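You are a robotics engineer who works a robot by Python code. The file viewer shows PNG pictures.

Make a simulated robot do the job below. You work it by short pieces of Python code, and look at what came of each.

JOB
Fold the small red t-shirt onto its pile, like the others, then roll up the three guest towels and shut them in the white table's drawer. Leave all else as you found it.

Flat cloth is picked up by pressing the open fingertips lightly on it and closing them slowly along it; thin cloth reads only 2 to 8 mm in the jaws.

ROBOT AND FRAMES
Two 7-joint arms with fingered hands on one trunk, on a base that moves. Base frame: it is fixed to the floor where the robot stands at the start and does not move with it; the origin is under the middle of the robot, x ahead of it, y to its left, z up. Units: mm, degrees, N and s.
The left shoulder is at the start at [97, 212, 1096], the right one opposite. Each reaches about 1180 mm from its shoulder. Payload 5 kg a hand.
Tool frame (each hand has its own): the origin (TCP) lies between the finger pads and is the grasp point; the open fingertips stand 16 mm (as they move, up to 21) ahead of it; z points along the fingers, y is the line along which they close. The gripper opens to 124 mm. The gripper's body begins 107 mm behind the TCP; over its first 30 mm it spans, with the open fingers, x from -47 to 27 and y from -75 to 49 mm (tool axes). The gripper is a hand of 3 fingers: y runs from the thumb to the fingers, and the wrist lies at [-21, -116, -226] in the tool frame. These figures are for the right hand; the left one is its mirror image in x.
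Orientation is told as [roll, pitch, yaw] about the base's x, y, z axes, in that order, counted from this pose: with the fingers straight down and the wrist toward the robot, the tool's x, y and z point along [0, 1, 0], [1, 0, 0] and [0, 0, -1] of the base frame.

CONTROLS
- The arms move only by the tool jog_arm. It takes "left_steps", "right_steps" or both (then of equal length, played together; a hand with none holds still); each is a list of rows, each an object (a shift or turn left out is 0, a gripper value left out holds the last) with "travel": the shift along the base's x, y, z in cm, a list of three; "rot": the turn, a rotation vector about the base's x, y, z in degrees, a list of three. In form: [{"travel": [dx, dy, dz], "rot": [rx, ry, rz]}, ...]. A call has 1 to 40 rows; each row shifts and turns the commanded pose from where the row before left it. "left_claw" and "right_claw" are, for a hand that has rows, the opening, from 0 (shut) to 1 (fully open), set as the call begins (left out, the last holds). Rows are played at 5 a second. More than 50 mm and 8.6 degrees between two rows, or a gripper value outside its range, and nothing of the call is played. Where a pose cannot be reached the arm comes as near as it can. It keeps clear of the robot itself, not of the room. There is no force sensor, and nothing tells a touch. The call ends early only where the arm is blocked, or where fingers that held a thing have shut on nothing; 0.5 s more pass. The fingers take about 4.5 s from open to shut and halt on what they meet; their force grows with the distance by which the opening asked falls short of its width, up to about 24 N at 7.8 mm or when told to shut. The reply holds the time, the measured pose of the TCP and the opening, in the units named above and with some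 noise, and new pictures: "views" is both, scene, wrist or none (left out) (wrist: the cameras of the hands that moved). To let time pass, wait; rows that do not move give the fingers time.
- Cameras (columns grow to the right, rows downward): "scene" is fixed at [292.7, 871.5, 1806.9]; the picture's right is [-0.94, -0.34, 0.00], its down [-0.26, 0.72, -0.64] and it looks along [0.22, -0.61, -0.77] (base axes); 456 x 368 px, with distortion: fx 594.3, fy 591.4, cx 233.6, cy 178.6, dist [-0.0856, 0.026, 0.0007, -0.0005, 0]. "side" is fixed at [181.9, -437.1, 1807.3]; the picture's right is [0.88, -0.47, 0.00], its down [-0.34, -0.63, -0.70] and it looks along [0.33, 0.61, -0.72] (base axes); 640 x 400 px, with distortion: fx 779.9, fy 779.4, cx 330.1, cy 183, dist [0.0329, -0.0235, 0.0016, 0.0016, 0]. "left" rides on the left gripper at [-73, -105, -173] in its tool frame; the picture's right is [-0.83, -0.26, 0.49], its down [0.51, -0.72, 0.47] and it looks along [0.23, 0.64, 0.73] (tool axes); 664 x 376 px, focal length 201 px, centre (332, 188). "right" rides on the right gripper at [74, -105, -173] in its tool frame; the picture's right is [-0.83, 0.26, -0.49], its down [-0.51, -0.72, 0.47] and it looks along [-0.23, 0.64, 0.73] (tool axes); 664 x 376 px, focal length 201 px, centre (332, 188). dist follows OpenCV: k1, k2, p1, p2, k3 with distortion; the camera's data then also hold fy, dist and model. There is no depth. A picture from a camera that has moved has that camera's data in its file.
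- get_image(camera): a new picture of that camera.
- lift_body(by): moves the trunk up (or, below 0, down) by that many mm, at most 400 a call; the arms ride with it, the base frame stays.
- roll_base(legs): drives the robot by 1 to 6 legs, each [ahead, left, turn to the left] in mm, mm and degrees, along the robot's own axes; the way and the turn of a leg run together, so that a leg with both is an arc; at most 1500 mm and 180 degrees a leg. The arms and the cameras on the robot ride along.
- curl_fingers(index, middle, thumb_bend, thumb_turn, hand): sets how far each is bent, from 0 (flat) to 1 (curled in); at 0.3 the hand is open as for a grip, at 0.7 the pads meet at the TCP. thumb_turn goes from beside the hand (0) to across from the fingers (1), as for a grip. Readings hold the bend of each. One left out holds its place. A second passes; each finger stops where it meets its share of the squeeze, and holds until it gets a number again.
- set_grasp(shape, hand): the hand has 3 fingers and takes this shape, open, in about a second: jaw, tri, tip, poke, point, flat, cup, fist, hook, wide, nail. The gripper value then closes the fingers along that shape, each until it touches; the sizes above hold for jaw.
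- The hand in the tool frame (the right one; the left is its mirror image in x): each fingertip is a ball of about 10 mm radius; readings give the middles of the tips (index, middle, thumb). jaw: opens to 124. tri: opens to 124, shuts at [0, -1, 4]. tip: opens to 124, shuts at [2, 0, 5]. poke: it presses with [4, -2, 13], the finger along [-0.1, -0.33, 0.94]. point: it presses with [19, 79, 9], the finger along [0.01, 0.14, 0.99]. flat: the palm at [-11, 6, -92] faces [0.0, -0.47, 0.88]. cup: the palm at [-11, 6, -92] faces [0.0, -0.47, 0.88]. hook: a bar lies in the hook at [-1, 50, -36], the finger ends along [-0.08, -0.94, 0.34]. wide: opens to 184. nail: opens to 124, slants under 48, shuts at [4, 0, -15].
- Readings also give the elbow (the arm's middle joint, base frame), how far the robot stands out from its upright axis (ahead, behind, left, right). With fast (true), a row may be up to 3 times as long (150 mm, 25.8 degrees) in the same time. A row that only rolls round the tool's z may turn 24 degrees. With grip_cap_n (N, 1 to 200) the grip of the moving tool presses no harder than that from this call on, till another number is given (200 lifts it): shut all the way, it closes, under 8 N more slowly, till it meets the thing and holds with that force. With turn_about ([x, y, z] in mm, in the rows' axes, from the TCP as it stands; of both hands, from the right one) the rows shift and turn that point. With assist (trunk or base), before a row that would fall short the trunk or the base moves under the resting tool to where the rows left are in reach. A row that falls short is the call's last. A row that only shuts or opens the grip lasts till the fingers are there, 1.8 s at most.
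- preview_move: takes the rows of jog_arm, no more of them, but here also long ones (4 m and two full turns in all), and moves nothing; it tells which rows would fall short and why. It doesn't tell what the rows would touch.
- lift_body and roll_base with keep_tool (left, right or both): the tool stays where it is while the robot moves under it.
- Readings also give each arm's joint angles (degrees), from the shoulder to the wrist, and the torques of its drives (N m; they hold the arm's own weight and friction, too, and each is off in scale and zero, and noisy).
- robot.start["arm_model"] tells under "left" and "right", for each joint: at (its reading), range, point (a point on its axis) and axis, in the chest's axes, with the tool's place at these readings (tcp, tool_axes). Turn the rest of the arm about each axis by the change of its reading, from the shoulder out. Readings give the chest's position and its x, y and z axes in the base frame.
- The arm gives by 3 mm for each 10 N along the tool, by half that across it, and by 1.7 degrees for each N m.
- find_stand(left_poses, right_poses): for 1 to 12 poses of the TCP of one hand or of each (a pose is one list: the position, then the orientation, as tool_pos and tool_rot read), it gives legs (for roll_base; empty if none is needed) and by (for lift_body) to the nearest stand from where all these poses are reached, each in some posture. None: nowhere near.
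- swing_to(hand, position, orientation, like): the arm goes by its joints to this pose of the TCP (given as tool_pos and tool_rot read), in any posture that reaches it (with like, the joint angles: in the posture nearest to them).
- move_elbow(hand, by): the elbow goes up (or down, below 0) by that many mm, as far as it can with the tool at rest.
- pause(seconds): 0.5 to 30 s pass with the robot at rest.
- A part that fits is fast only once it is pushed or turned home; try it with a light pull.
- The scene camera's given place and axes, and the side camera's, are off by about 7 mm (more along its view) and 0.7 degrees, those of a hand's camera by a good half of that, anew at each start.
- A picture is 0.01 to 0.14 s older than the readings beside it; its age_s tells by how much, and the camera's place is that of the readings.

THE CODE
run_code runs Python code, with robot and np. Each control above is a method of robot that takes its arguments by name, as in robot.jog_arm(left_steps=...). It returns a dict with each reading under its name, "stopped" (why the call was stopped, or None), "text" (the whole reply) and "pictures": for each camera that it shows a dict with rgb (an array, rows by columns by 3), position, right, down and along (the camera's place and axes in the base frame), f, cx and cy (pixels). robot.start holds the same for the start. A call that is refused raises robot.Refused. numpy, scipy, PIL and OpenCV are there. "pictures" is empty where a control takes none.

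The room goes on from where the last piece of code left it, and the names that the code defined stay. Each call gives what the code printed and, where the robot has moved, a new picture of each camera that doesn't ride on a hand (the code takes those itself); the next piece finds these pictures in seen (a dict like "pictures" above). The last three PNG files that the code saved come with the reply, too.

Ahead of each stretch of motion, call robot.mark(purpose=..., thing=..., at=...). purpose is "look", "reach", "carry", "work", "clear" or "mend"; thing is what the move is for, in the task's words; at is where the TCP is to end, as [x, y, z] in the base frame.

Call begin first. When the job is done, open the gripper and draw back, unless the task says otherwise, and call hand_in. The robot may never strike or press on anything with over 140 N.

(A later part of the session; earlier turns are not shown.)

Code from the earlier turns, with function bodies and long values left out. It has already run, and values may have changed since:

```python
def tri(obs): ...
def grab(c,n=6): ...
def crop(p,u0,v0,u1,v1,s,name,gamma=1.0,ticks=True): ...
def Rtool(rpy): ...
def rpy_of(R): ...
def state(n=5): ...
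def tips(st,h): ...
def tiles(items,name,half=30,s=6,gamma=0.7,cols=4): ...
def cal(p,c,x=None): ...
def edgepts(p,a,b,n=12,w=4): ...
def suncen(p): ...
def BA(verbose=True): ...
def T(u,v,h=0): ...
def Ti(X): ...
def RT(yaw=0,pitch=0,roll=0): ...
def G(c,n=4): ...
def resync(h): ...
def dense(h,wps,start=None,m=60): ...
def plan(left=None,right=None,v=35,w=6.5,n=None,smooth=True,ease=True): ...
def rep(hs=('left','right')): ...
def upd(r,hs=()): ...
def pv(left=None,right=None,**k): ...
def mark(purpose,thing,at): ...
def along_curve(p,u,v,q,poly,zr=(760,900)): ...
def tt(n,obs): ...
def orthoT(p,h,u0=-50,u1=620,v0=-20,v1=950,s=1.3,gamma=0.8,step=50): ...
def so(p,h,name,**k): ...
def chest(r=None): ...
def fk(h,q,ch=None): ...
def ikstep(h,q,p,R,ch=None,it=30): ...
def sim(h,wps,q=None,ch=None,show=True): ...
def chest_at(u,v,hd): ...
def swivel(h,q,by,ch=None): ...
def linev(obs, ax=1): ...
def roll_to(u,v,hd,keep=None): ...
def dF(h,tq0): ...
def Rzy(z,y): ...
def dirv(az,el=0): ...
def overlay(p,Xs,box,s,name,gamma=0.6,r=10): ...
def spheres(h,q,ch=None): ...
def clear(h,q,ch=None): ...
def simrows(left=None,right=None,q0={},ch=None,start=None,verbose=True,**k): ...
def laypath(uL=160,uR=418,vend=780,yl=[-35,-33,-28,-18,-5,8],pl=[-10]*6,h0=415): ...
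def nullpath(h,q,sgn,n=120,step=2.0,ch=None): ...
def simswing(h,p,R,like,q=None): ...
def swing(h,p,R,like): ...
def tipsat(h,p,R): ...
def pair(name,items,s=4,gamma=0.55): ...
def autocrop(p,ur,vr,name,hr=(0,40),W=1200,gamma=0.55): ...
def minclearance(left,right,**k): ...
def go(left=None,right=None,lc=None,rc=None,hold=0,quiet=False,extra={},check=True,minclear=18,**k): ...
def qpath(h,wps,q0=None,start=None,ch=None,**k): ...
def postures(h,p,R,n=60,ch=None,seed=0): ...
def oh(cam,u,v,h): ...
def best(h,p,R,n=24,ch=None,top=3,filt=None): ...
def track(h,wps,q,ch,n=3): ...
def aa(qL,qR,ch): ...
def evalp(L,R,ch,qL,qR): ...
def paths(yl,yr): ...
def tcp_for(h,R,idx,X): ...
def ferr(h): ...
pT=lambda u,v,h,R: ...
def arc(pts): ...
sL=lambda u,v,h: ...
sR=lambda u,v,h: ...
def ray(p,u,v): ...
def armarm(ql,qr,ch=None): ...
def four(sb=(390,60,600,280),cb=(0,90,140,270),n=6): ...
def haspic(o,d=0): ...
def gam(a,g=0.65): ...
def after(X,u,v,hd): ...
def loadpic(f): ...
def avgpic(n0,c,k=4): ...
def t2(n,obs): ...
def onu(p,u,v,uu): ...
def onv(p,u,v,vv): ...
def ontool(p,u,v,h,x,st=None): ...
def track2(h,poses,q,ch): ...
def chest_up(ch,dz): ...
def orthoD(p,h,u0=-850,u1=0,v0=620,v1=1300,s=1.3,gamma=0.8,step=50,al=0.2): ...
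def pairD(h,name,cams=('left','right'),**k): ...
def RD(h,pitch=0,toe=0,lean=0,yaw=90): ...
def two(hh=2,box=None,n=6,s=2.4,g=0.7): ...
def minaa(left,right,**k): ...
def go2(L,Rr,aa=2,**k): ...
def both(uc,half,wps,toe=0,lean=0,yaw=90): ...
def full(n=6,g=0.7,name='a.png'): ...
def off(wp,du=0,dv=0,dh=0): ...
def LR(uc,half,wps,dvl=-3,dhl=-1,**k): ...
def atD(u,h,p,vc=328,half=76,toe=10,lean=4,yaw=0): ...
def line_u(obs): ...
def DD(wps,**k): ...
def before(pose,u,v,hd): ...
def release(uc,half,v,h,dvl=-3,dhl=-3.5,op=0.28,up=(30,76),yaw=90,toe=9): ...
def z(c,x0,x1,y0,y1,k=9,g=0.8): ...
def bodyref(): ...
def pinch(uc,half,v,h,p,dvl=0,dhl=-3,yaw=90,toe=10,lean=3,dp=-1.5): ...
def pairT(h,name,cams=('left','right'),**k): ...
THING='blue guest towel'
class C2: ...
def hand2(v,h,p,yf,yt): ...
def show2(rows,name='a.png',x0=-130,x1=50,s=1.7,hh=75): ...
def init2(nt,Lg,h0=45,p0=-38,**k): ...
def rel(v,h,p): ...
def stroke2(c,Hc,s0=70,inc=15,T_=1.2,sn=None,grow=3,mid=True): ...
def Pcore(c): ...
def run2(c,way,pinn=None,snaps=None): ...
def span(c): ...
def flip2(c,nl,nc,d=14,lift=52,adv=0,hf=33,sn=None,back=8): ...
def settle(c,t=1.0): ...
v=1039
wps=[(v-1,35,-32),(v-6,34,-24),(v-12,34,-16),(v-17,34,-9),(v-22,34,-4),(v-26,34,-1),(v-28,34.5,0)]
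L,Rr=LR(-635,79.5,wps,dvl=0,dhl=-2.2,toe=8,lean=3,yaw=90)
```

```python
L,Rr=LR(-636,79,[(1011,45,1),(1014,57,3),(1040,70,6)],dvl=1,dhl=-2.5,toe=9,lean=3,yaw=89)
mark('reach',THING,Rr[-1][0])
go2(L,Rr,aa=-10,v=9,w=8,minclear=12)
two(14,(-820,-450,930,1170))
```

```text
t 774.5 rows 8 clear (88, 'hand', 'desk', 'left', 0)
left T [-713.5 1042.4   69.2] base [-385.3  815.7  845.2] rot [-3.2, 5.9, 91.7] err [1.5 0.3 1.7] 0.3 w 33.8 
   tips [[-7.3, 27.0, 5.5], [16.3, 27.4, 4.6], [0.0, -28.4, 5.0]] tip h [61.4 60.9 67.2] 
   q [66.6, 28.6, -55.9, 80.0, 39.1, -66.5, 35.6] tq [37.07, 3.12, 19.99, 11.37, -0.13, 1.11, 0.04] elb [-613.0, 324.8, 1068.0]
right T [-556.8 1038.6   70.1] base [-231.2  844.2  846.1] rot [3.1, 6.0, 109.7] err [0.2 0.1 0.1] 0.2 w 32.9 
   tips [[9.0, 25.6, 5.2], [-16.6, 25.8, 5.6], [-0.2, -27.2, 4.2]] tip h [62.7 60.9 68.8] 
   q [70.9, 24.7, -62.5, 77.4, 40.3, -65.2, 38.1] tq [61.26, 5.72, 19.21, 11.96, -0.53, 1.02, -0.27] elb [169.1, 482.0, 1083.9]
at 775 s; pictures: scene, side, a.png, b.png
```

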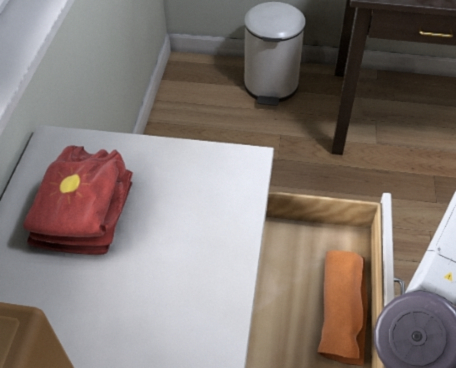

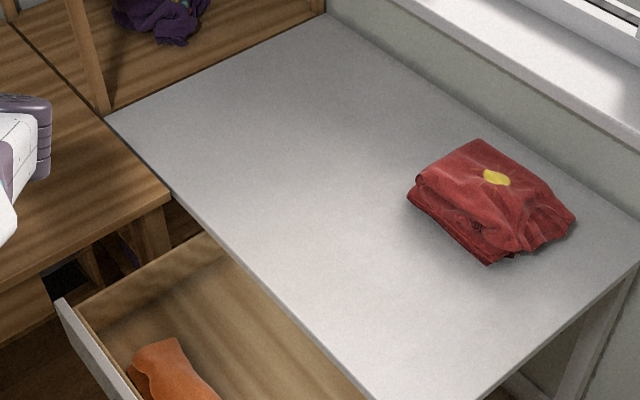

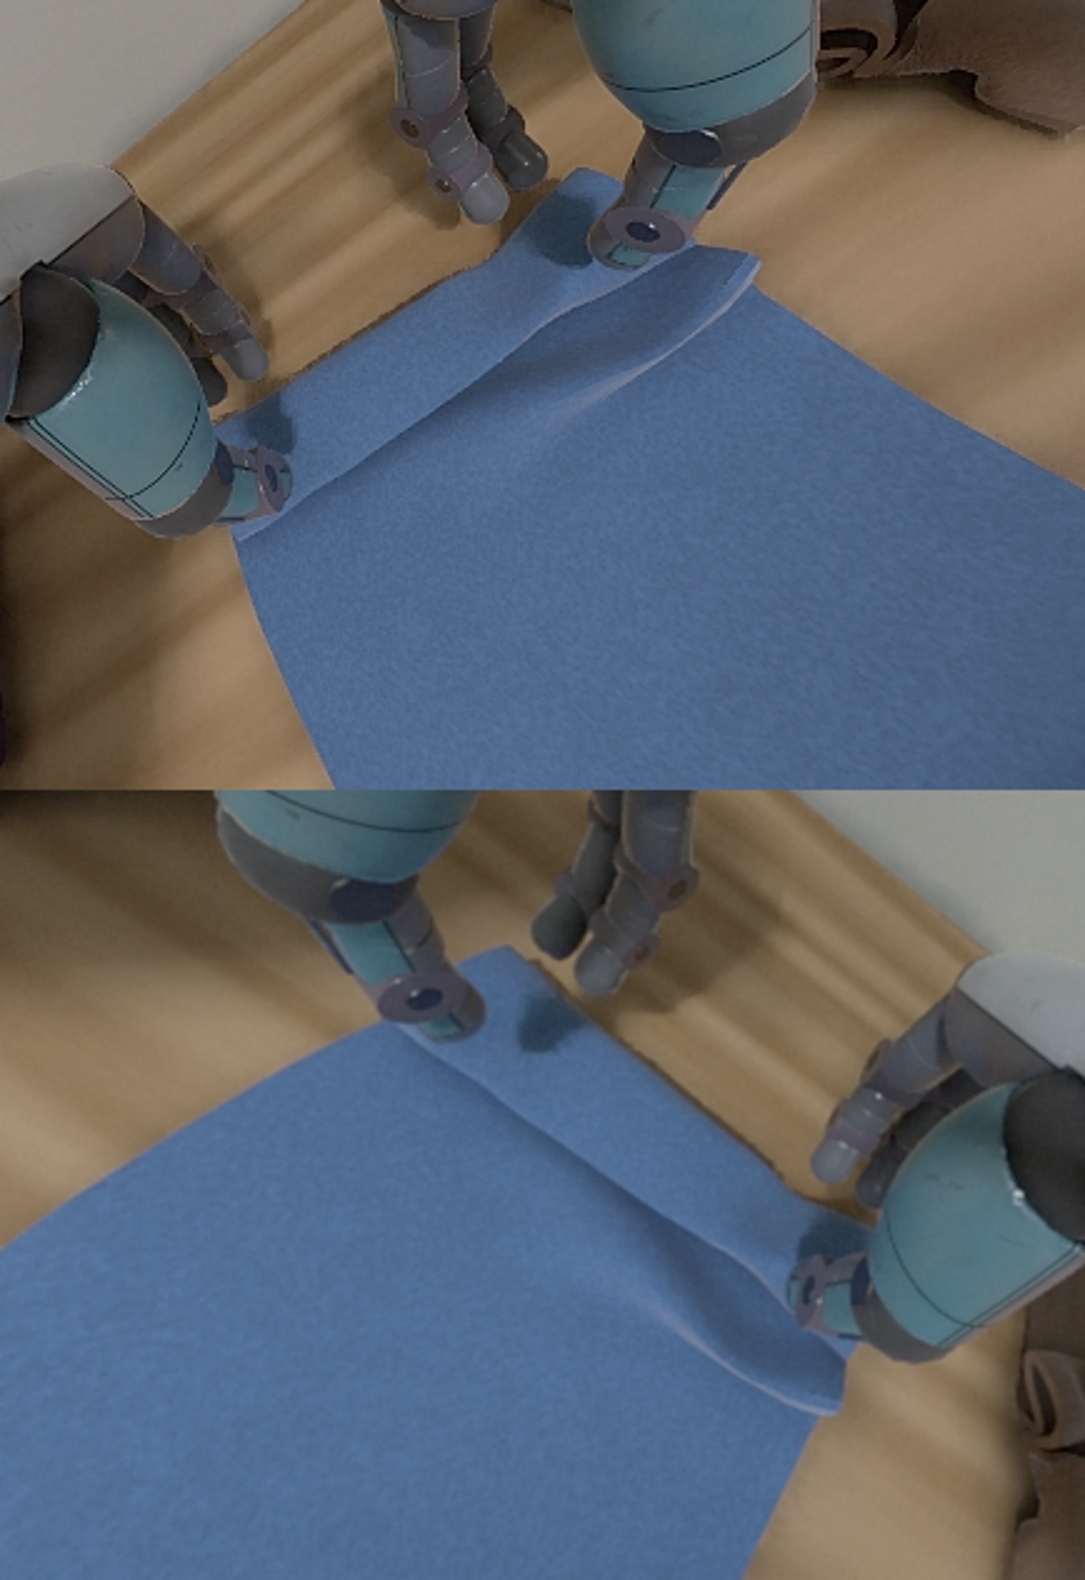

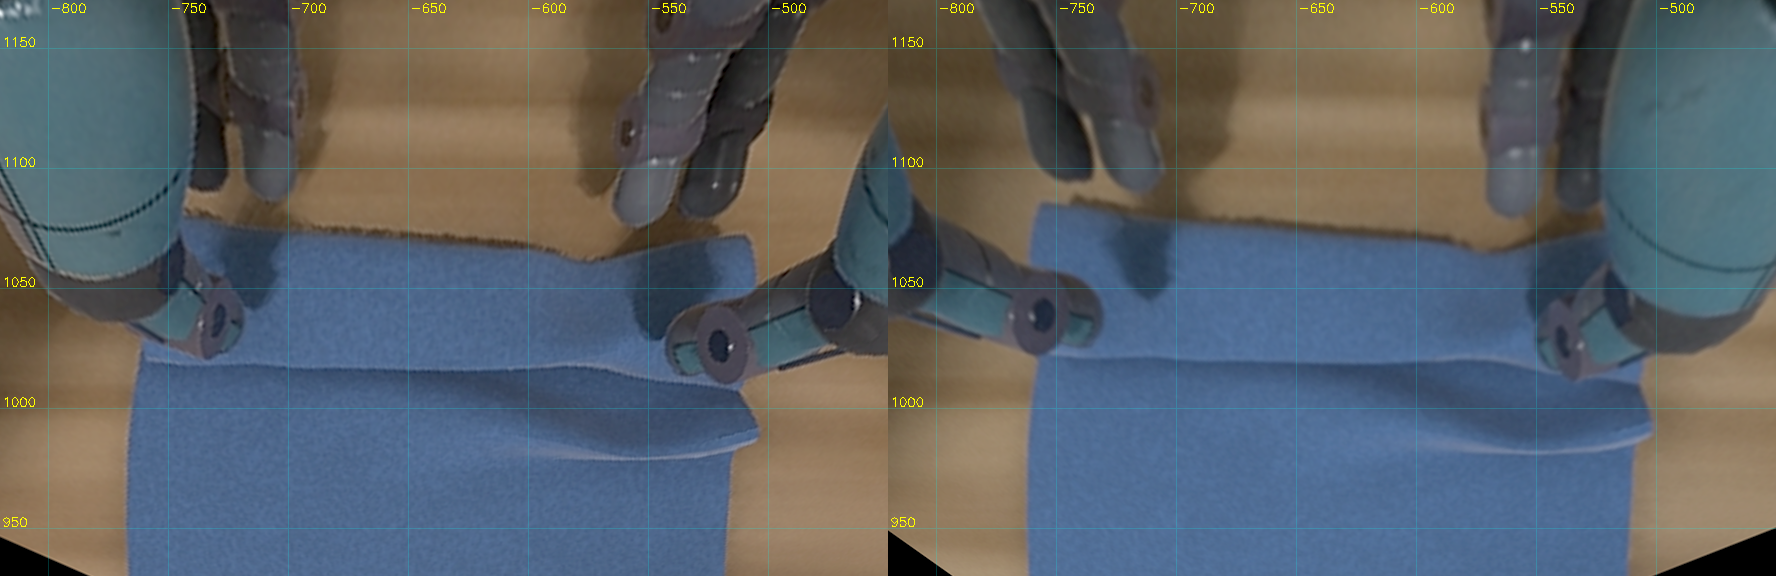

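```python
L,Rr=LR(-637,78.5,[(1058,52,7.5),(1059.5,23.2,7.5)],dvl=1,dhl=-3,toe=10,lean=3,yaw=88)
mark('reach',THING,Rr[-1][0])
go2(L,Rr,aa=-10,v=14,lc=0.24,rc=0.24)
two(14,(-820,-450,950,1150))
```

```text
t 776.1 rows 6 clear (68, 'hand', 'desk', 'left', 5)
left T [-714.  1063.3   22. ] base [-390.1  836.1  798. ] rot [-3.0, 7.5, 89.8] err [1.4 0.4 1.8] 0.0 w 29.4 
   tips [[-7.7, 24.7, 4.5], [16.0, 24.1, 4.8], [-0.1, -25.5, 3.0]] tip h [14.7 13.3 22.4] 
   q [67.2, 25.2, -57.3, 70.2, 41.4, -61.4, 29.6] tq [36.68, 1.81, 17.71, 10.85, 0.05, 1.04, -0.01] elb [-589.0, 341.0, 1063.7]
right T [-558.4 1057.3   24.9] base [-236.5  862.1  800.9] rot [3.2, 7.6, 109.9] err [0.1 0.5 1.7] 0.2 w 31.0 
   tips [[8.7, 23.7, 5.2], [-15.0, 25.5, 4.8], [-0.5, -26.3, 3.5]] tip h [17.1 15.9 24.9] 
   q [70.4, 20.8, -62.6, 68.1, 41.2, -61.3, 33.9] tq [59.44, 3.27, 17.23, 11.61, -0.18, 0.74, -0.32] elb [138.1, 482.8, 1075.0]
at 776 s; pictures: scene, side, a.png, b.png
```

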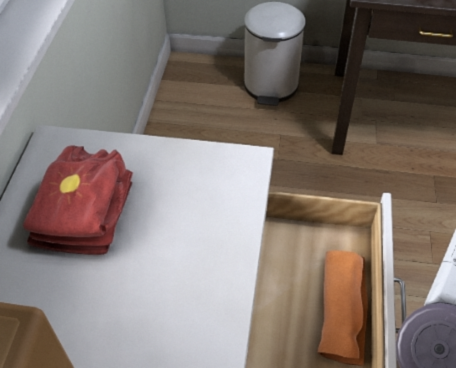

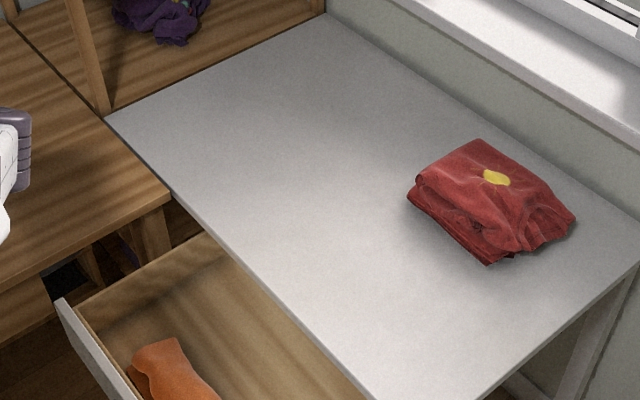

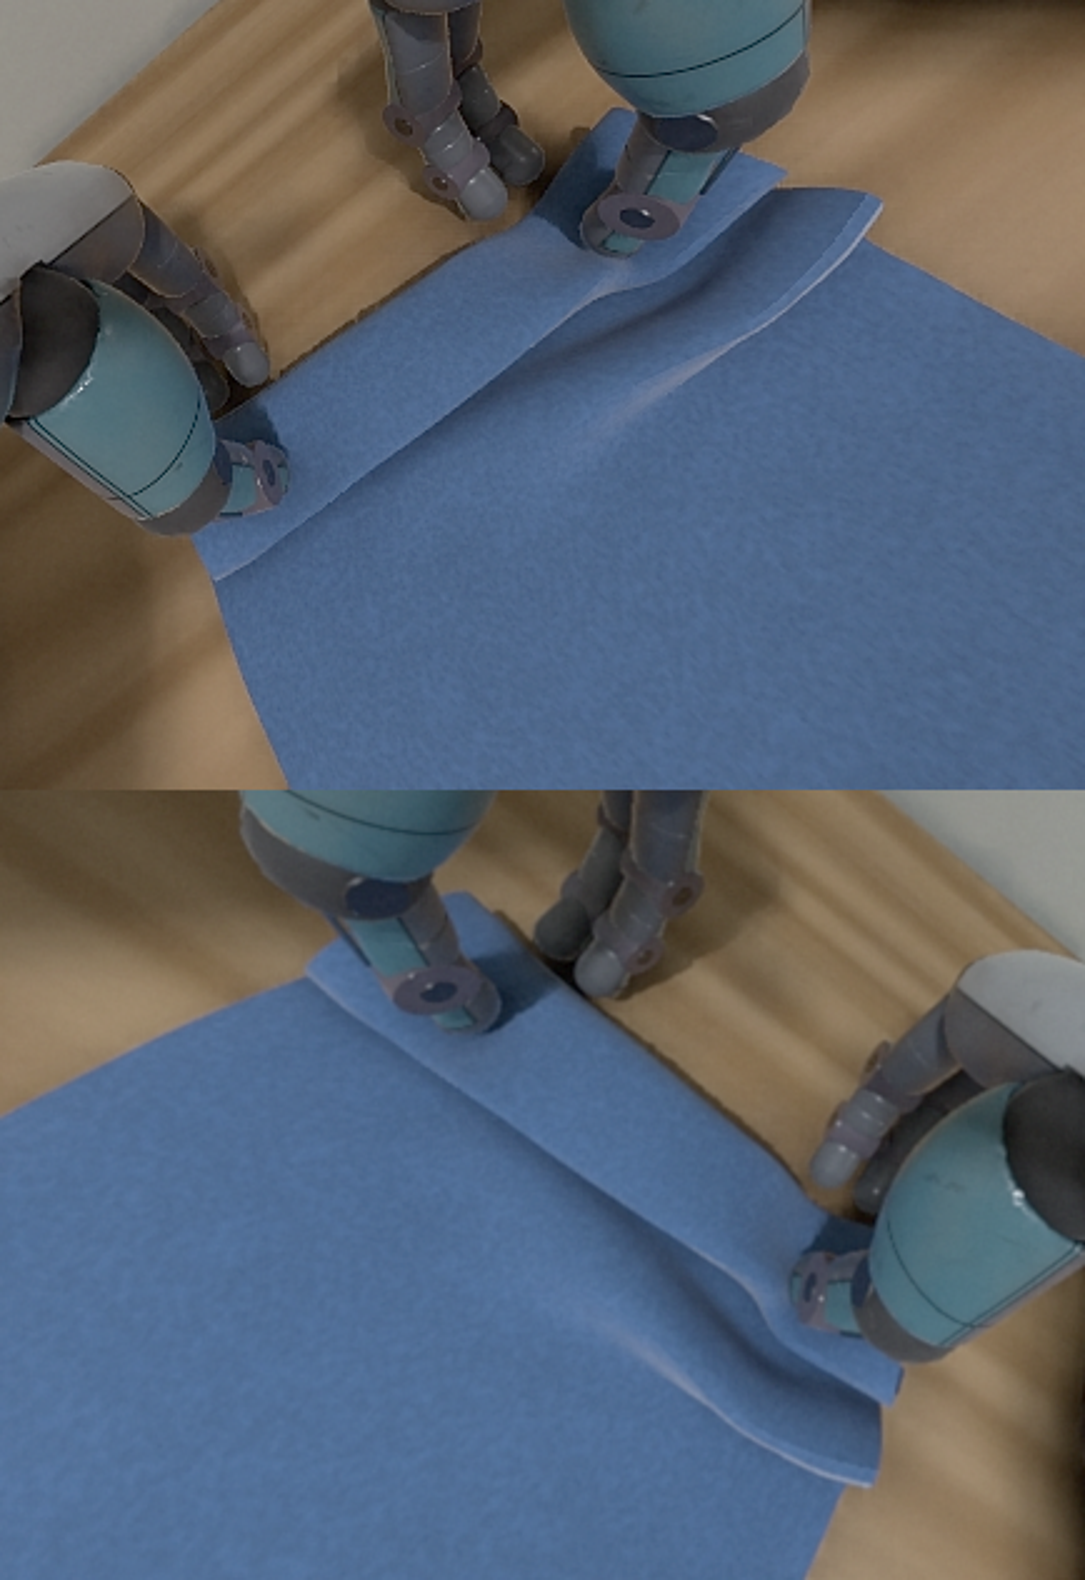

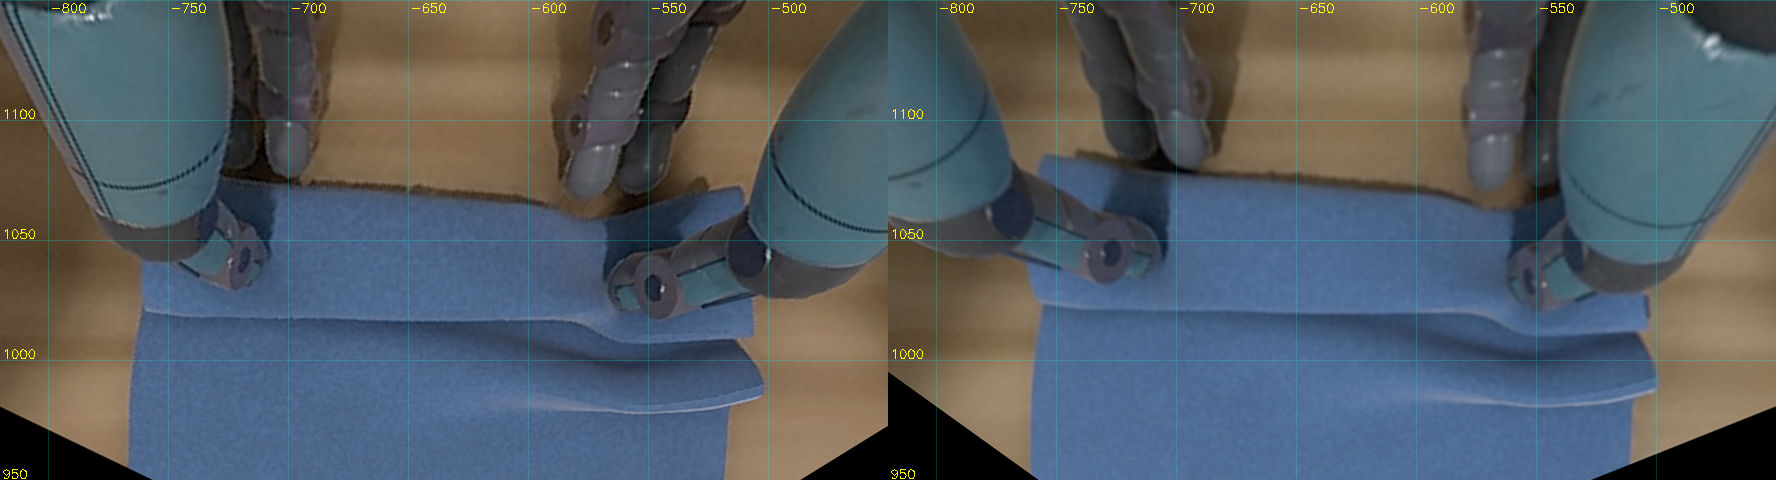

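```python
L,Rr=LR(-637,78.5,[(1057,27.5,7),(1053.5,27,6.5),(1053,22.5,6)],dvl=1,dhl=-3,toe=10,lean=3,yaw=88)
go2(None,Rr,aa=-10,n=3,ease=False,quiet=True)
pinch(-637,78.5,1053,23.2,7.5,dvl=6,dhl=-3,yaw=88,dp=-2.5)
L,Rr=LR(-637,78.5,[(1046,45,0),(1043,64,-8)],dvl=4,dhl=-2.5,toe=9.5,lean=3,yaw=88)
mark('work',THING,Rr[-1][0])
go2(L,Rr,aa=-10,v=12)
two(9,(-820,-450,920,1150))
```

```text
t 779.4 rows 8 clear (68, 'hand', 'desk', 'left', 0)
left T [-712.2 1053.4   22.7] base [-386.3  826.8  798.7] rot [-3.0, 5.2, 89.6] err [3.2 0.4 2.8] 0.3 w 0.0 
   tips [[-2.7, 6.0, 5.5], [15.8, 5.1, 3.6], [2.1, -13.6, 2.6]] tip h [16.8 17.8 21.2] 
   q [65.6, 26.7, -57.1, 74.0, 39.0, -60.3, 31.8] tq [35.2, 5.0, 18.59, 8.48, -0.52, 0.43, -0.02] elb [-597.9, 328.1, 1057.1]
right T [-558.8 1042.1   25.6] base [-233.8  847.2  801.6] rot [3.1, 5.1, 110.0] err [-0.2 -0.2  2.7] 0.2 w 0.0 
   tips [[8.5, 3.3, 4.1], [-15.0, 0.2, 4.5], [0.7, -17.0, 2.7]] tip h [21.7 20.3 24.5] 
   q [69.0, 23.2, -63.5, 73.4, 38.5, -60.3, 37.5] tq [57.84, 6.08, 17.14, 10.92, -0.57, 0.53, -0.22] elb [159.0, 474.1, 1067.9]
t 781.7 rows 5 clear (77, 'hand', 'desk', 'left', 0)
left T [-713.7 1049.9   62.9] base [-387.   823.   838.9] rot [-3.0, -7.9, 90.3] err [1.7 0.5 1.4] 0.1 w 0.0 
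   tips [[-4.0, 7.8, 5.2], [15.8, 5.1, 3.6], [2.1, -13.6, 2.6]] tip h [59.  59.2 58.4] 
   q [61.4, 31.8, -55.5, 86.0, 27.4, -54.2, 41.0] tq [34.38, 6.1, 21.26, 11.03, -0.52, 1.0, 0.06] elb [-632.0, 288.0, 1047.1]
right T [-558.2 1040.8   64.9] base [-233.   846.   840.9] rot [2.8, -8.1, 109.3] err [0.2 0.6 0.9] 0.2 w 0.0 
   tips [[7.0, 3.7, 4.6], [-15.3, -0.7, 3.2], [-0.5, -15.3, 1.9]] tip h [61.2 60.9 60.8] 
   q [65.0, 27.9, -61.6, 85.1, 24.8, -55.6, 46.7] tq [56.71, 8.23, 19.97, 12.28, -0.8, 0.55, -0.21] elb [199.0, 450.9, 1054.0]
at 782 s; pictures: scene, side, a.png, b.png
```

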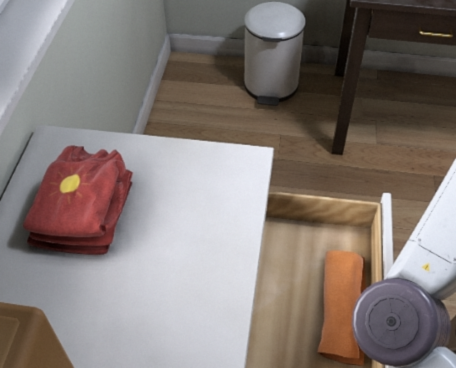

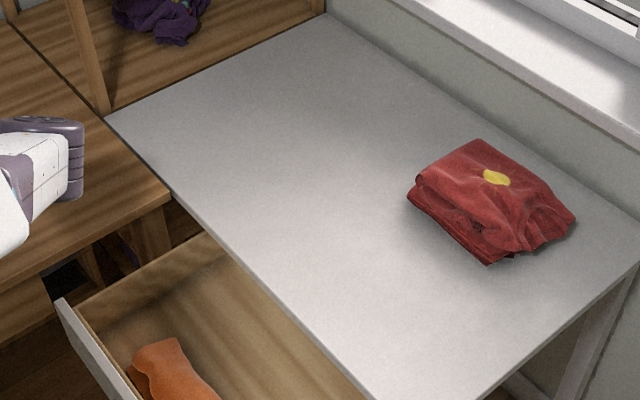

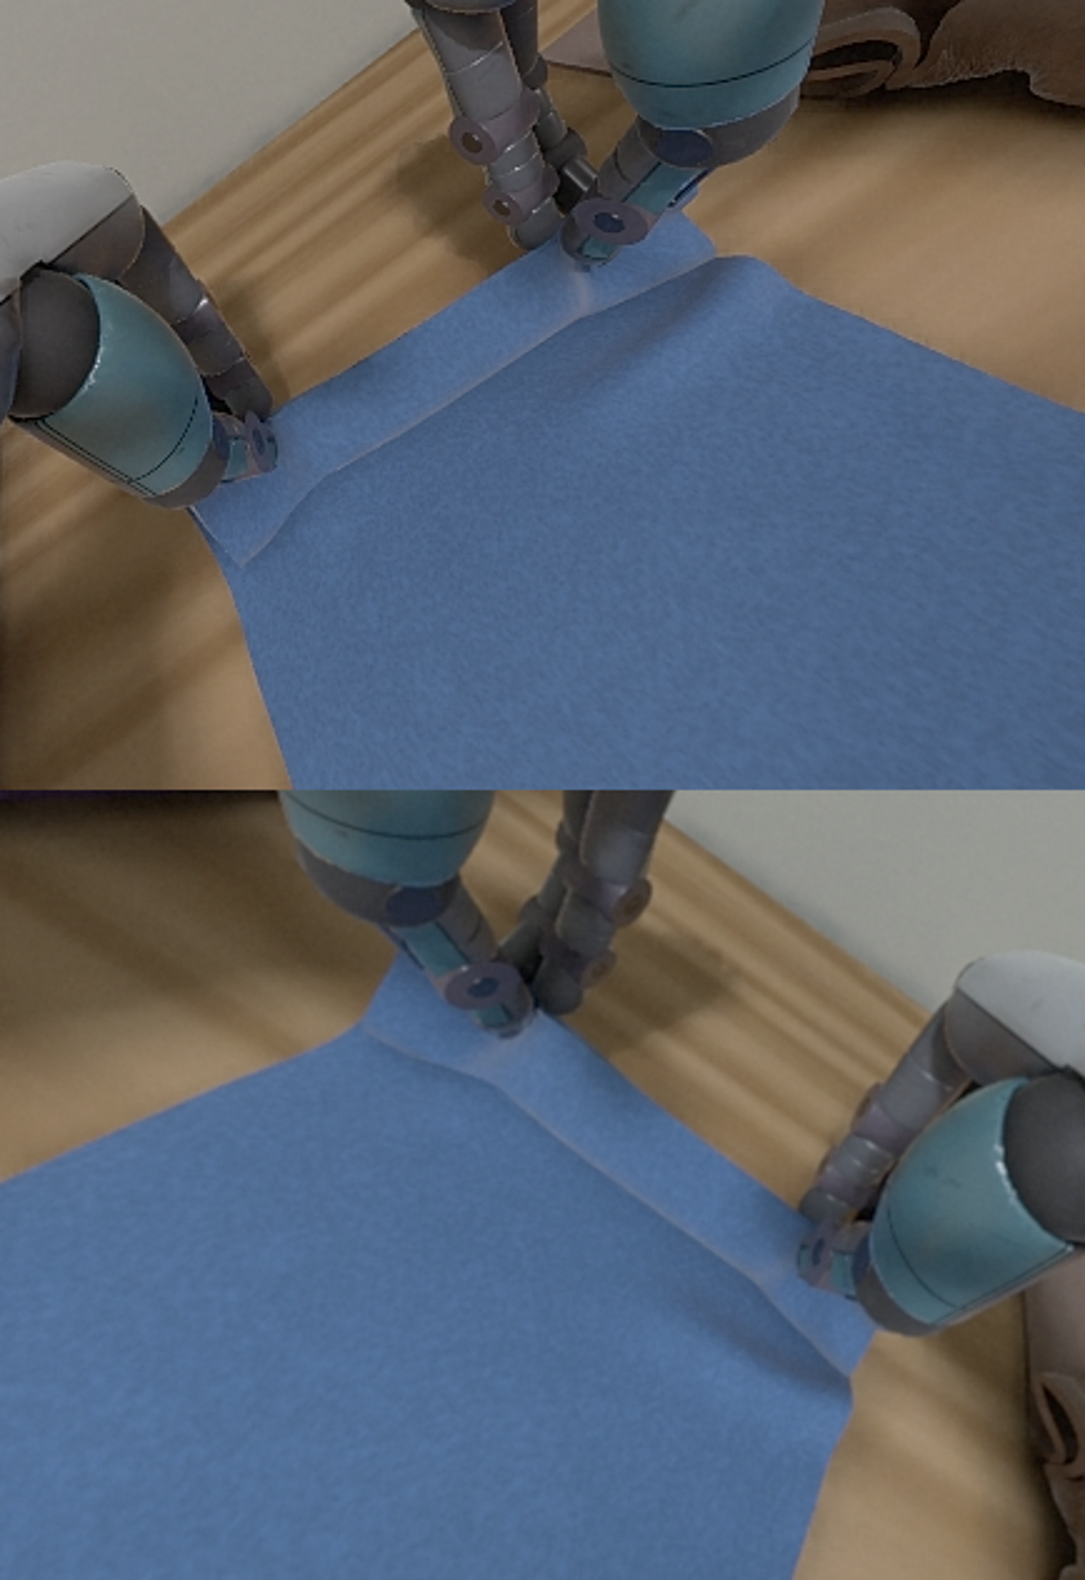

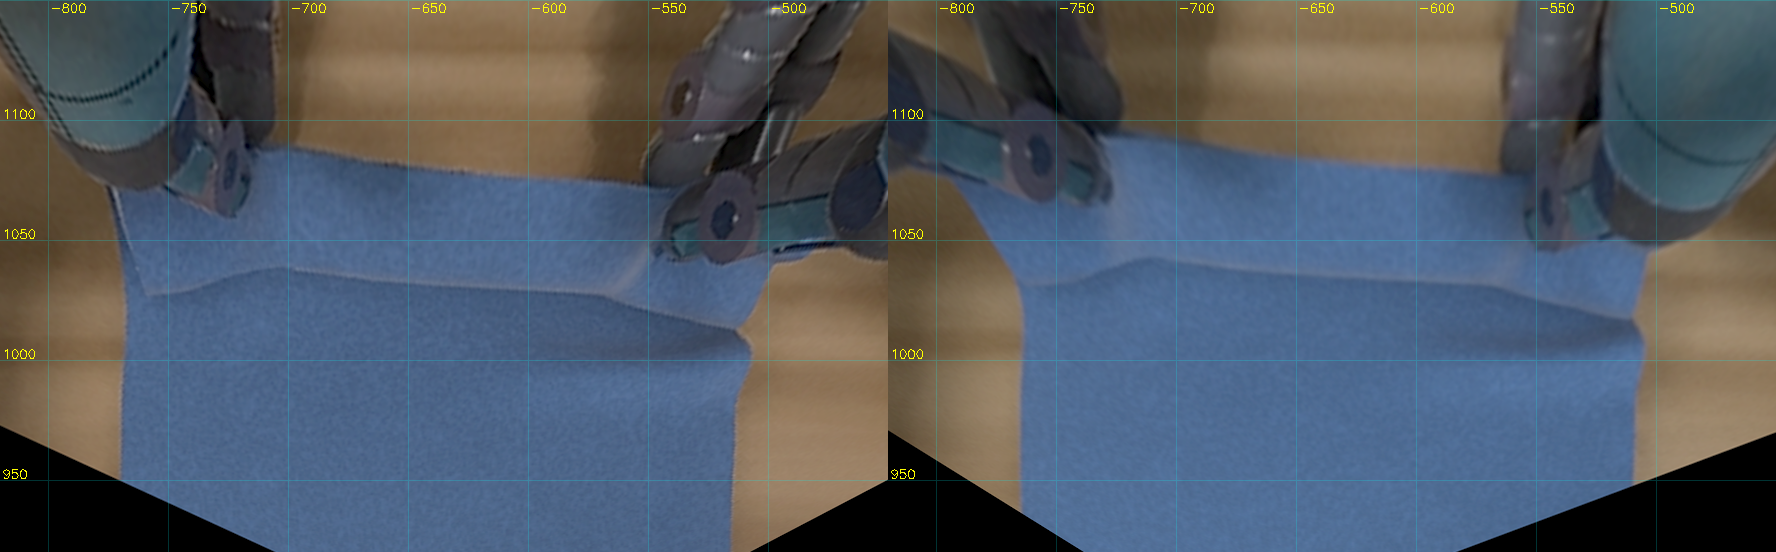

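```python
def LRa(wps,uc=-637,half=78.5,dv=0,dh=0,toe=9,lean=3,yaw=90):
    # left pose as given (true heights), right one offset by dv, dh
    L,Rr=both(uc,half,wps,toe=toe,lean=lean,yaw=yaw)
    return off(L,dh=-2.7),off(Rr,dv=dv,dh=dh)
L,Rr=LRa([(1050,60,-20),(1040,55,-30),(1026,55,-33),(1012,52,-33),(1000,46,-33),(992,40,-31)],dv=10,dh=-3.5,toe=8.5)
Rr[0]=off([Rr[0]],dv=3)[0]
go2(L,Rr,aa=-10,v=10,w=6,minclear=12)
two(9,(-820,-450,880,1110))
```

```text
t 785.0 rows 11 clear (50, 'fore', 'towels', 'right', 8)
left T [-714.4  992.2   38.8] base [-375.9  766.4  814.8] rot [-2.9, -31.1, 93.2] err [1.  0.4 1.5] 0.2 w 0.0 
   tips [[-4.0, 7.8, 5.2], [15.8, 5.1, 3.6], [2.3, -13.5, 3.3]] tip h [38.6 37.7 28.9] 
   q [40.4, 32.5, -45.9, 98.1, -13.4, -40.8, 61.3] tq [25.99, 7.25, 16.08, 15.44, -0.49, 0.86, 0.09] elb [-620.0, 166.9, 960.0]
right T [-558.2 1001.8   36.7] base [-225.   807.8  812.7] rot [3.1, -30.7, 110.4] err [ 0.3 -0.2  0.2] 0.3 w 0.0 
   tips [[7.0, 3.7, 4.6], [-15.2, 0.0, 5.2], [1.0, -15.5, 2.4]] tip h [35.  31.5 26.8] 
   q [47.2, 30.0, -53.8, 93.7, -11.7, -39.1, 62.8] tq [44.36, 10.93, 17.75, 16.01, -0.93, 0.79, -0.21] elb [233.8, 353.0, 973.1]
at 785 s; pictures: scene, side, a.png, b.png
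```

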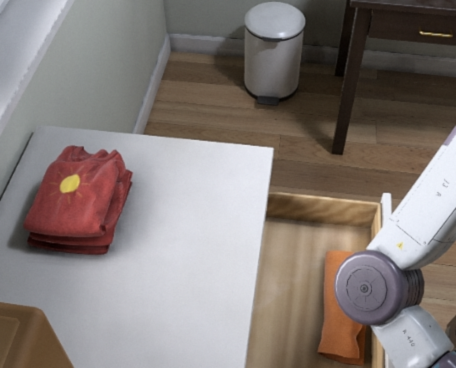

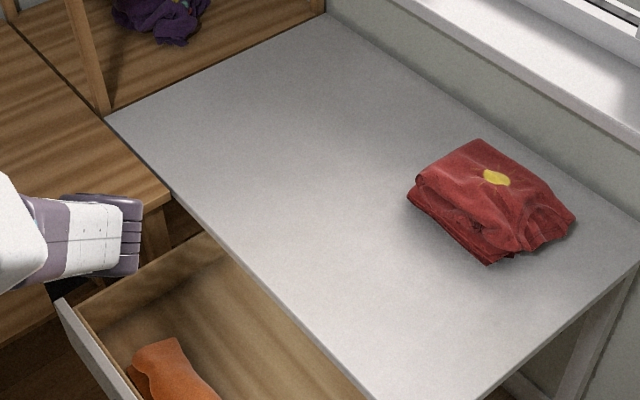

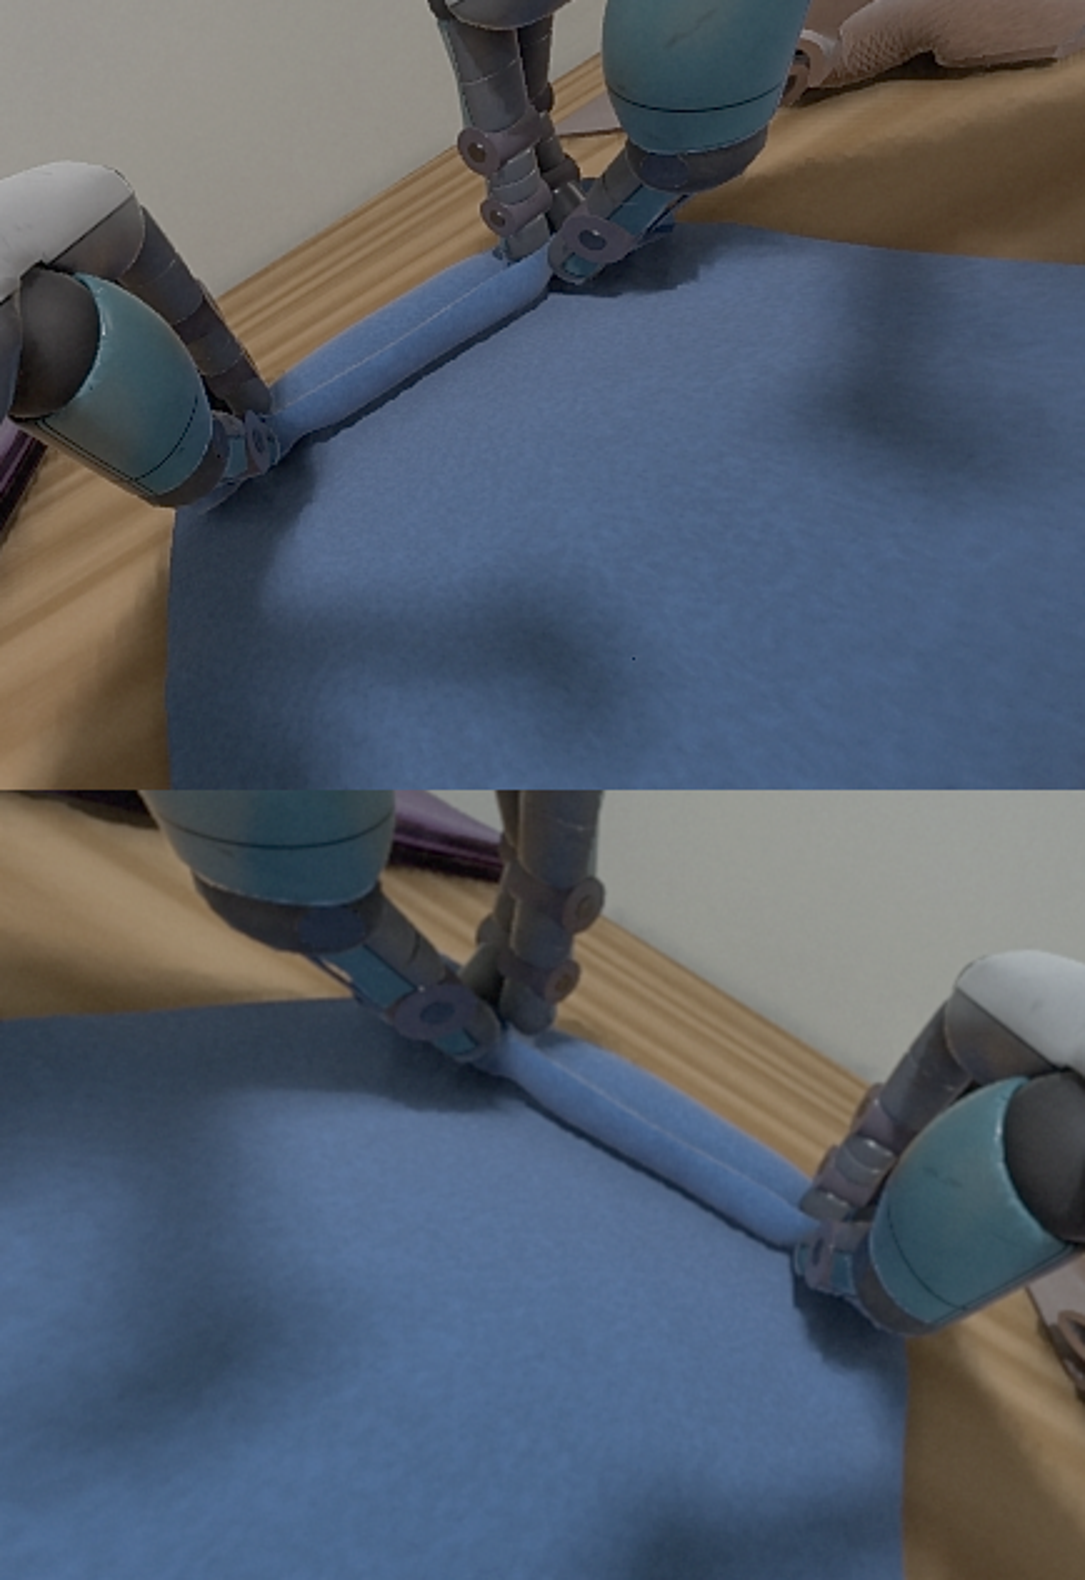

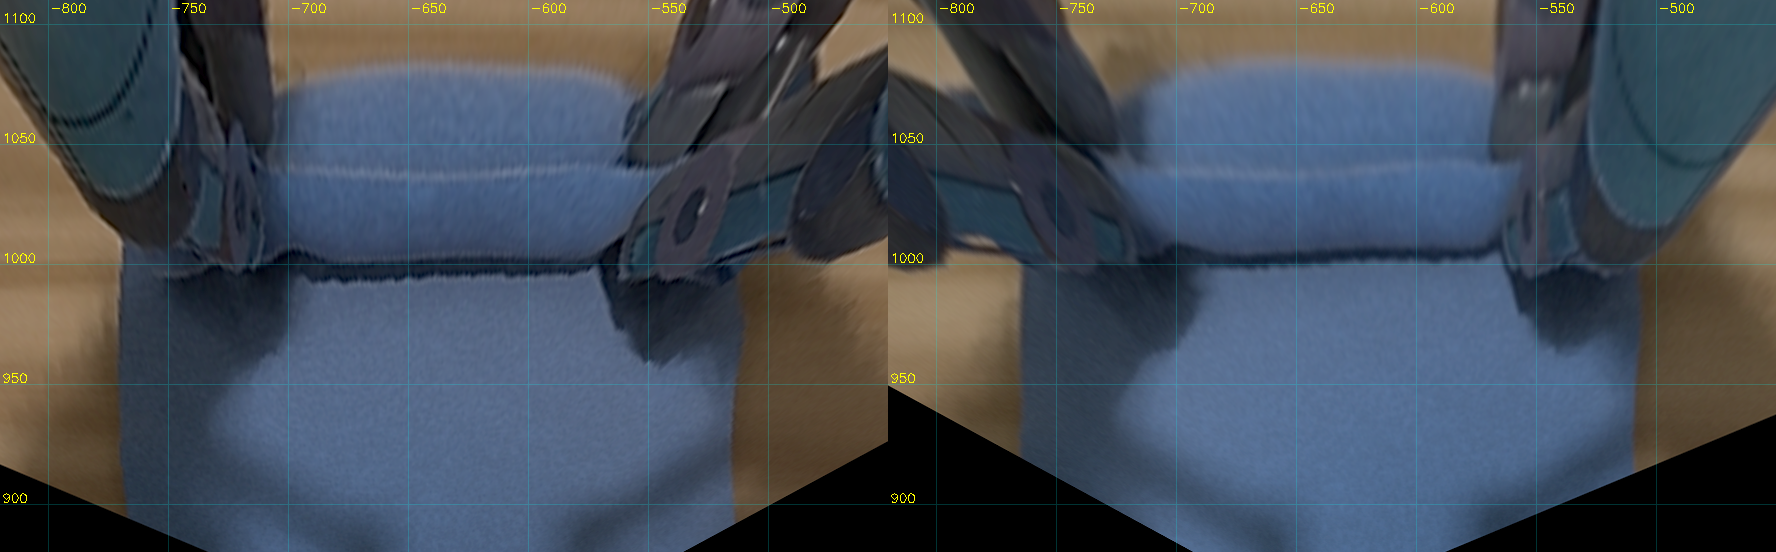

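```python
def release2(v,h,dv=0,dh=0,op=0.25,up=(32,72),uc=-637,toe=9,push=28):
    k=push/28
    wps=[(v-5*k,h,-24),(v-11*k,h,-16),(v-17*k,h,-9),(v-22*k,h,-4),(v-26*k,h,-1),(v-28*k,h+1,0)]
    L,Rr=LRa(wps,uc=uc,dv=dv,dh=dh,toe=toe)
    go2(L,Rr,aa=-10,n=6,ease=False,lc=op,rc=op,quiet=True,v=9,w=8,minclear=12)
    L,Rr=LRa([(v-push,h+20,3),(v-push+up[0],up[1],7)],uc=uc,dv=dv*0.7,toe=toe+0.5)
    mark('reach',THING,Rr[-1][0])
    go2(L,Rr,aa=-10,v=13)
release2(992,39,dv=9,dh=-1.5)
two(15,(-820,-450,880,1110))
```

```text
t 788.7 rows 6 clear (95, 'hand', 'desk', 'left', 0)
left T [-714.1  995.6   70.4] base [-376.3  769.8  846.4] rot [-3.1, 7.2, 92.2] err [ 1.4 -0.1  1.1] 0.3 w 31.9 
   tips [[-8.5, 25.1, 5.1], [15.2, 24.8, 4.0], [-0.6, -27.0, 3.8]] tip h [62.7 62.5 70.1] 
   q [62.7, 30.8, -53.7, 88.2, 37.0, -71.2, 38.7] tq [34.73, 3.63, 19.76, 12.34, -0.16, 1.14, 0.12] elb [-625.9, 299.1, 1052.1]
right T [-557.7 1002.5   71.7] base [-224.6  808.6  847.7] rot [3.1, 7.2, 111.3] err [ 0.8  0.3 -0.3] 0.2 w 31.0 
   tips [[8.5, 25.3, 5.5], [-14.9, 25.1, 4.7], [-0.2, -26.2, 3.5]] tip h [63.5 63.1 71.5] 
   q [68.6, 26.9, -61.4, 83.6, 40.2, -68.3, 38.5] tq [59.37, 5.75, 21.13, 13.08, -0.48, 1.0, -0.25] elb [188.0, 468.9, 1074.0]
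at 789 s; pictures: scene, side, a.png, b.png
```

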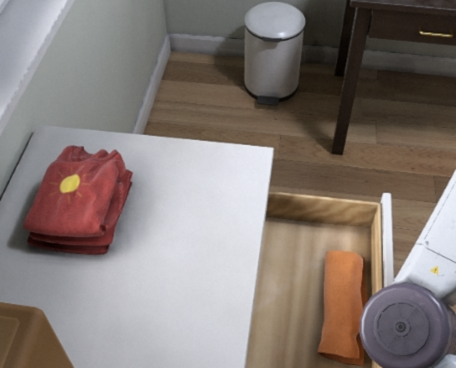

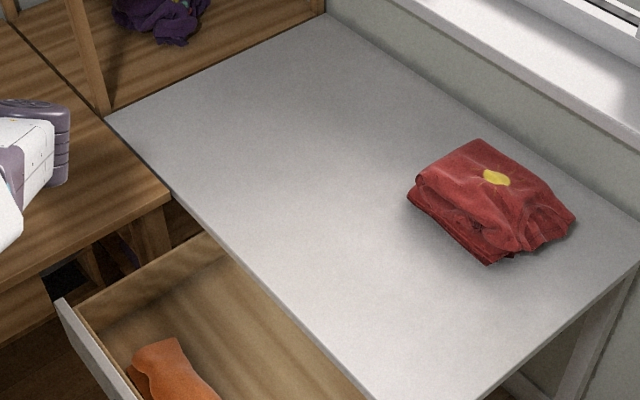

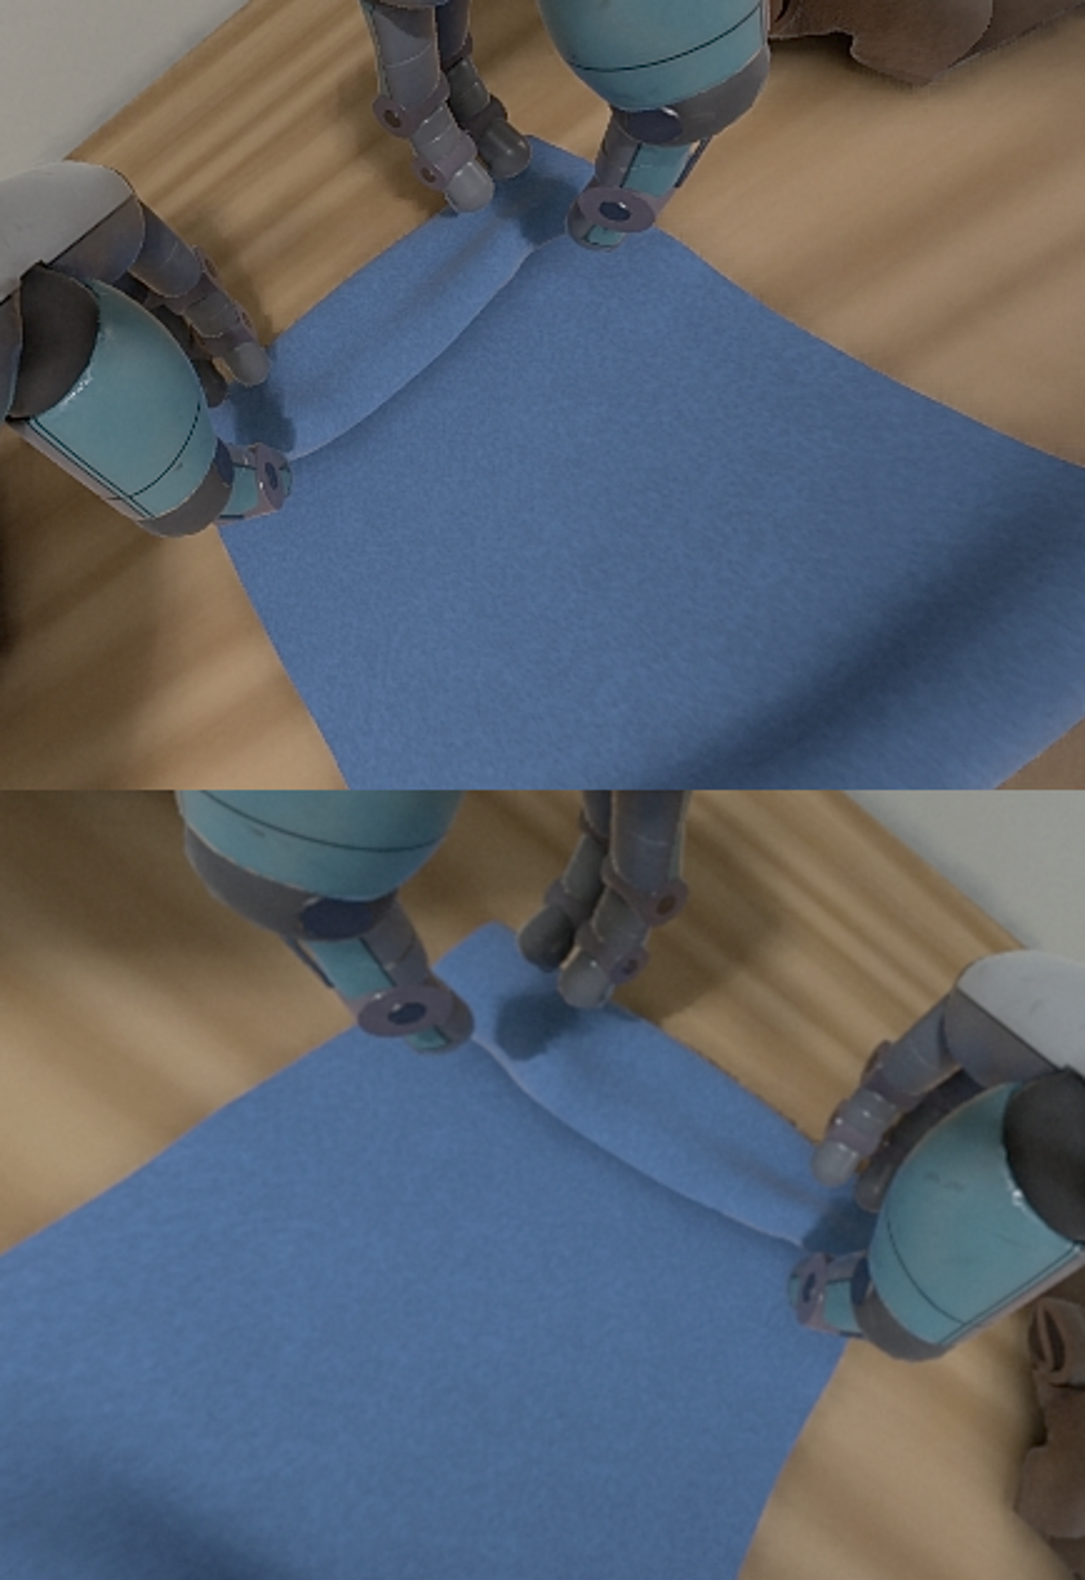

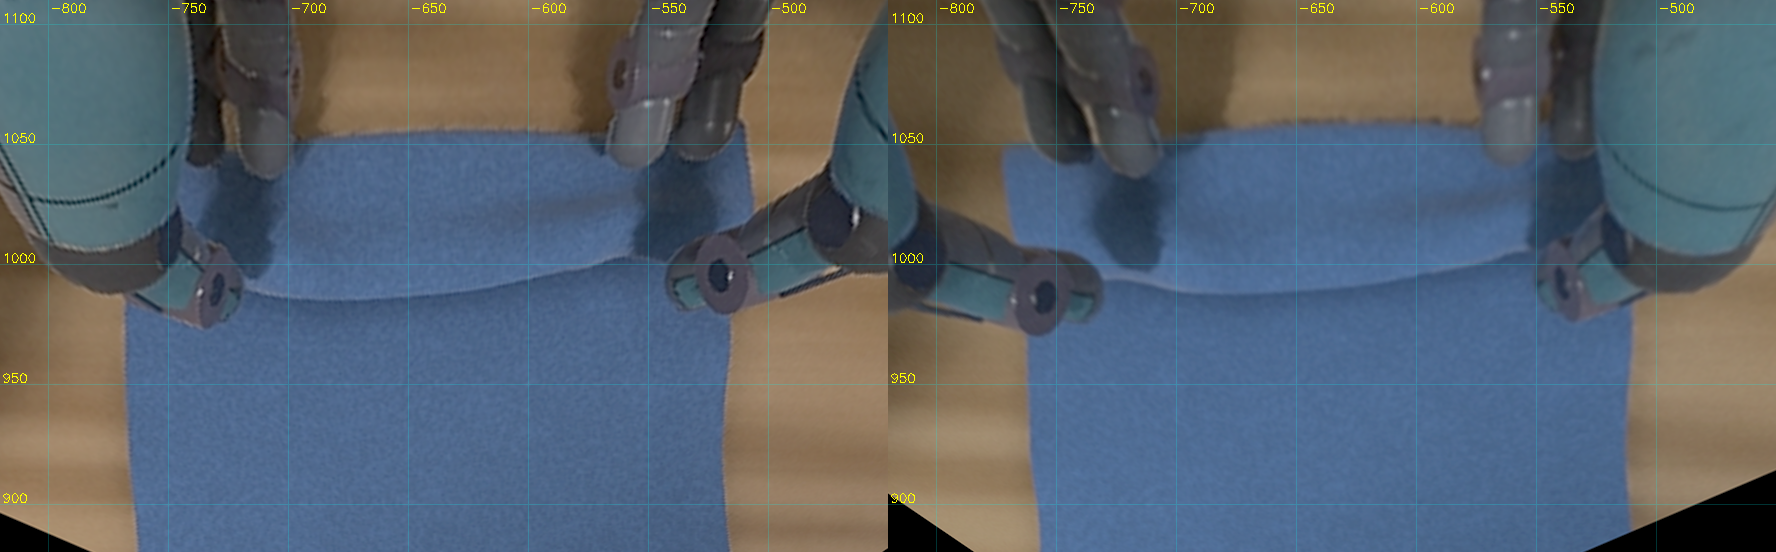

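```python
L,Rr=LRa([(1026,58,7),(1033,45,7),(1034,23.2,7)],dv=9,toe=10,yaw=90)
mark('reach',THING,Rr[-1][0])
go2(L,Rr,aa=-10,v=14,lc=0.275,rc=0.275)
two(14,(-820,-450,920,1120))
```

```text
t 790.6 rows 7 clear (69, 'hand', 'desk', 'left', 6)
left T [-713.9 1034.1   23.1] base [-384.   807.5  799.1] rot [-3.1, 7.3, 91.7] err [1.5 0.4 2.6] 0.3 w 34.1 
   tips [[-7.3, 26.3, 4.7], [15.1, 27.1, 5.0], [-0.6, -27.0, 3.8]] tip h [15.5 13.9 22.8] 
   q [63.1, 26.6, -54.1, 76.8, 37.1, -64.8, 33.4] tq [34.27, 3.15, 17.4, 11.34, -0.05, 0.89, 0.11] elb [-597.0, 316.2, 1045.0]
right T [-557.6 1042.8   24.4] base [-232.8  848.1  800.4] rot [3.1, 7.1, 111.9] err [ 0.9 -0.   1.2] 0.1 w 33.5 
   tips [[8.4, 26.0, 4.8], [-14.9, 25.7, 5.7], [-0.4, -28.2, 3.8]] tip h [16.9 14.8 24.1] 
   q [69.0, 22.3, -62.2, 71.3, 40.9, -61.3, 33.0] tq [58.54, 4.84, 16.33, 12.23, -0.32, 0.67, -0.21] elb [150.8, 476.0, 1068.9]
at 791 s; pictures: scene, side, a.png, b.png
```

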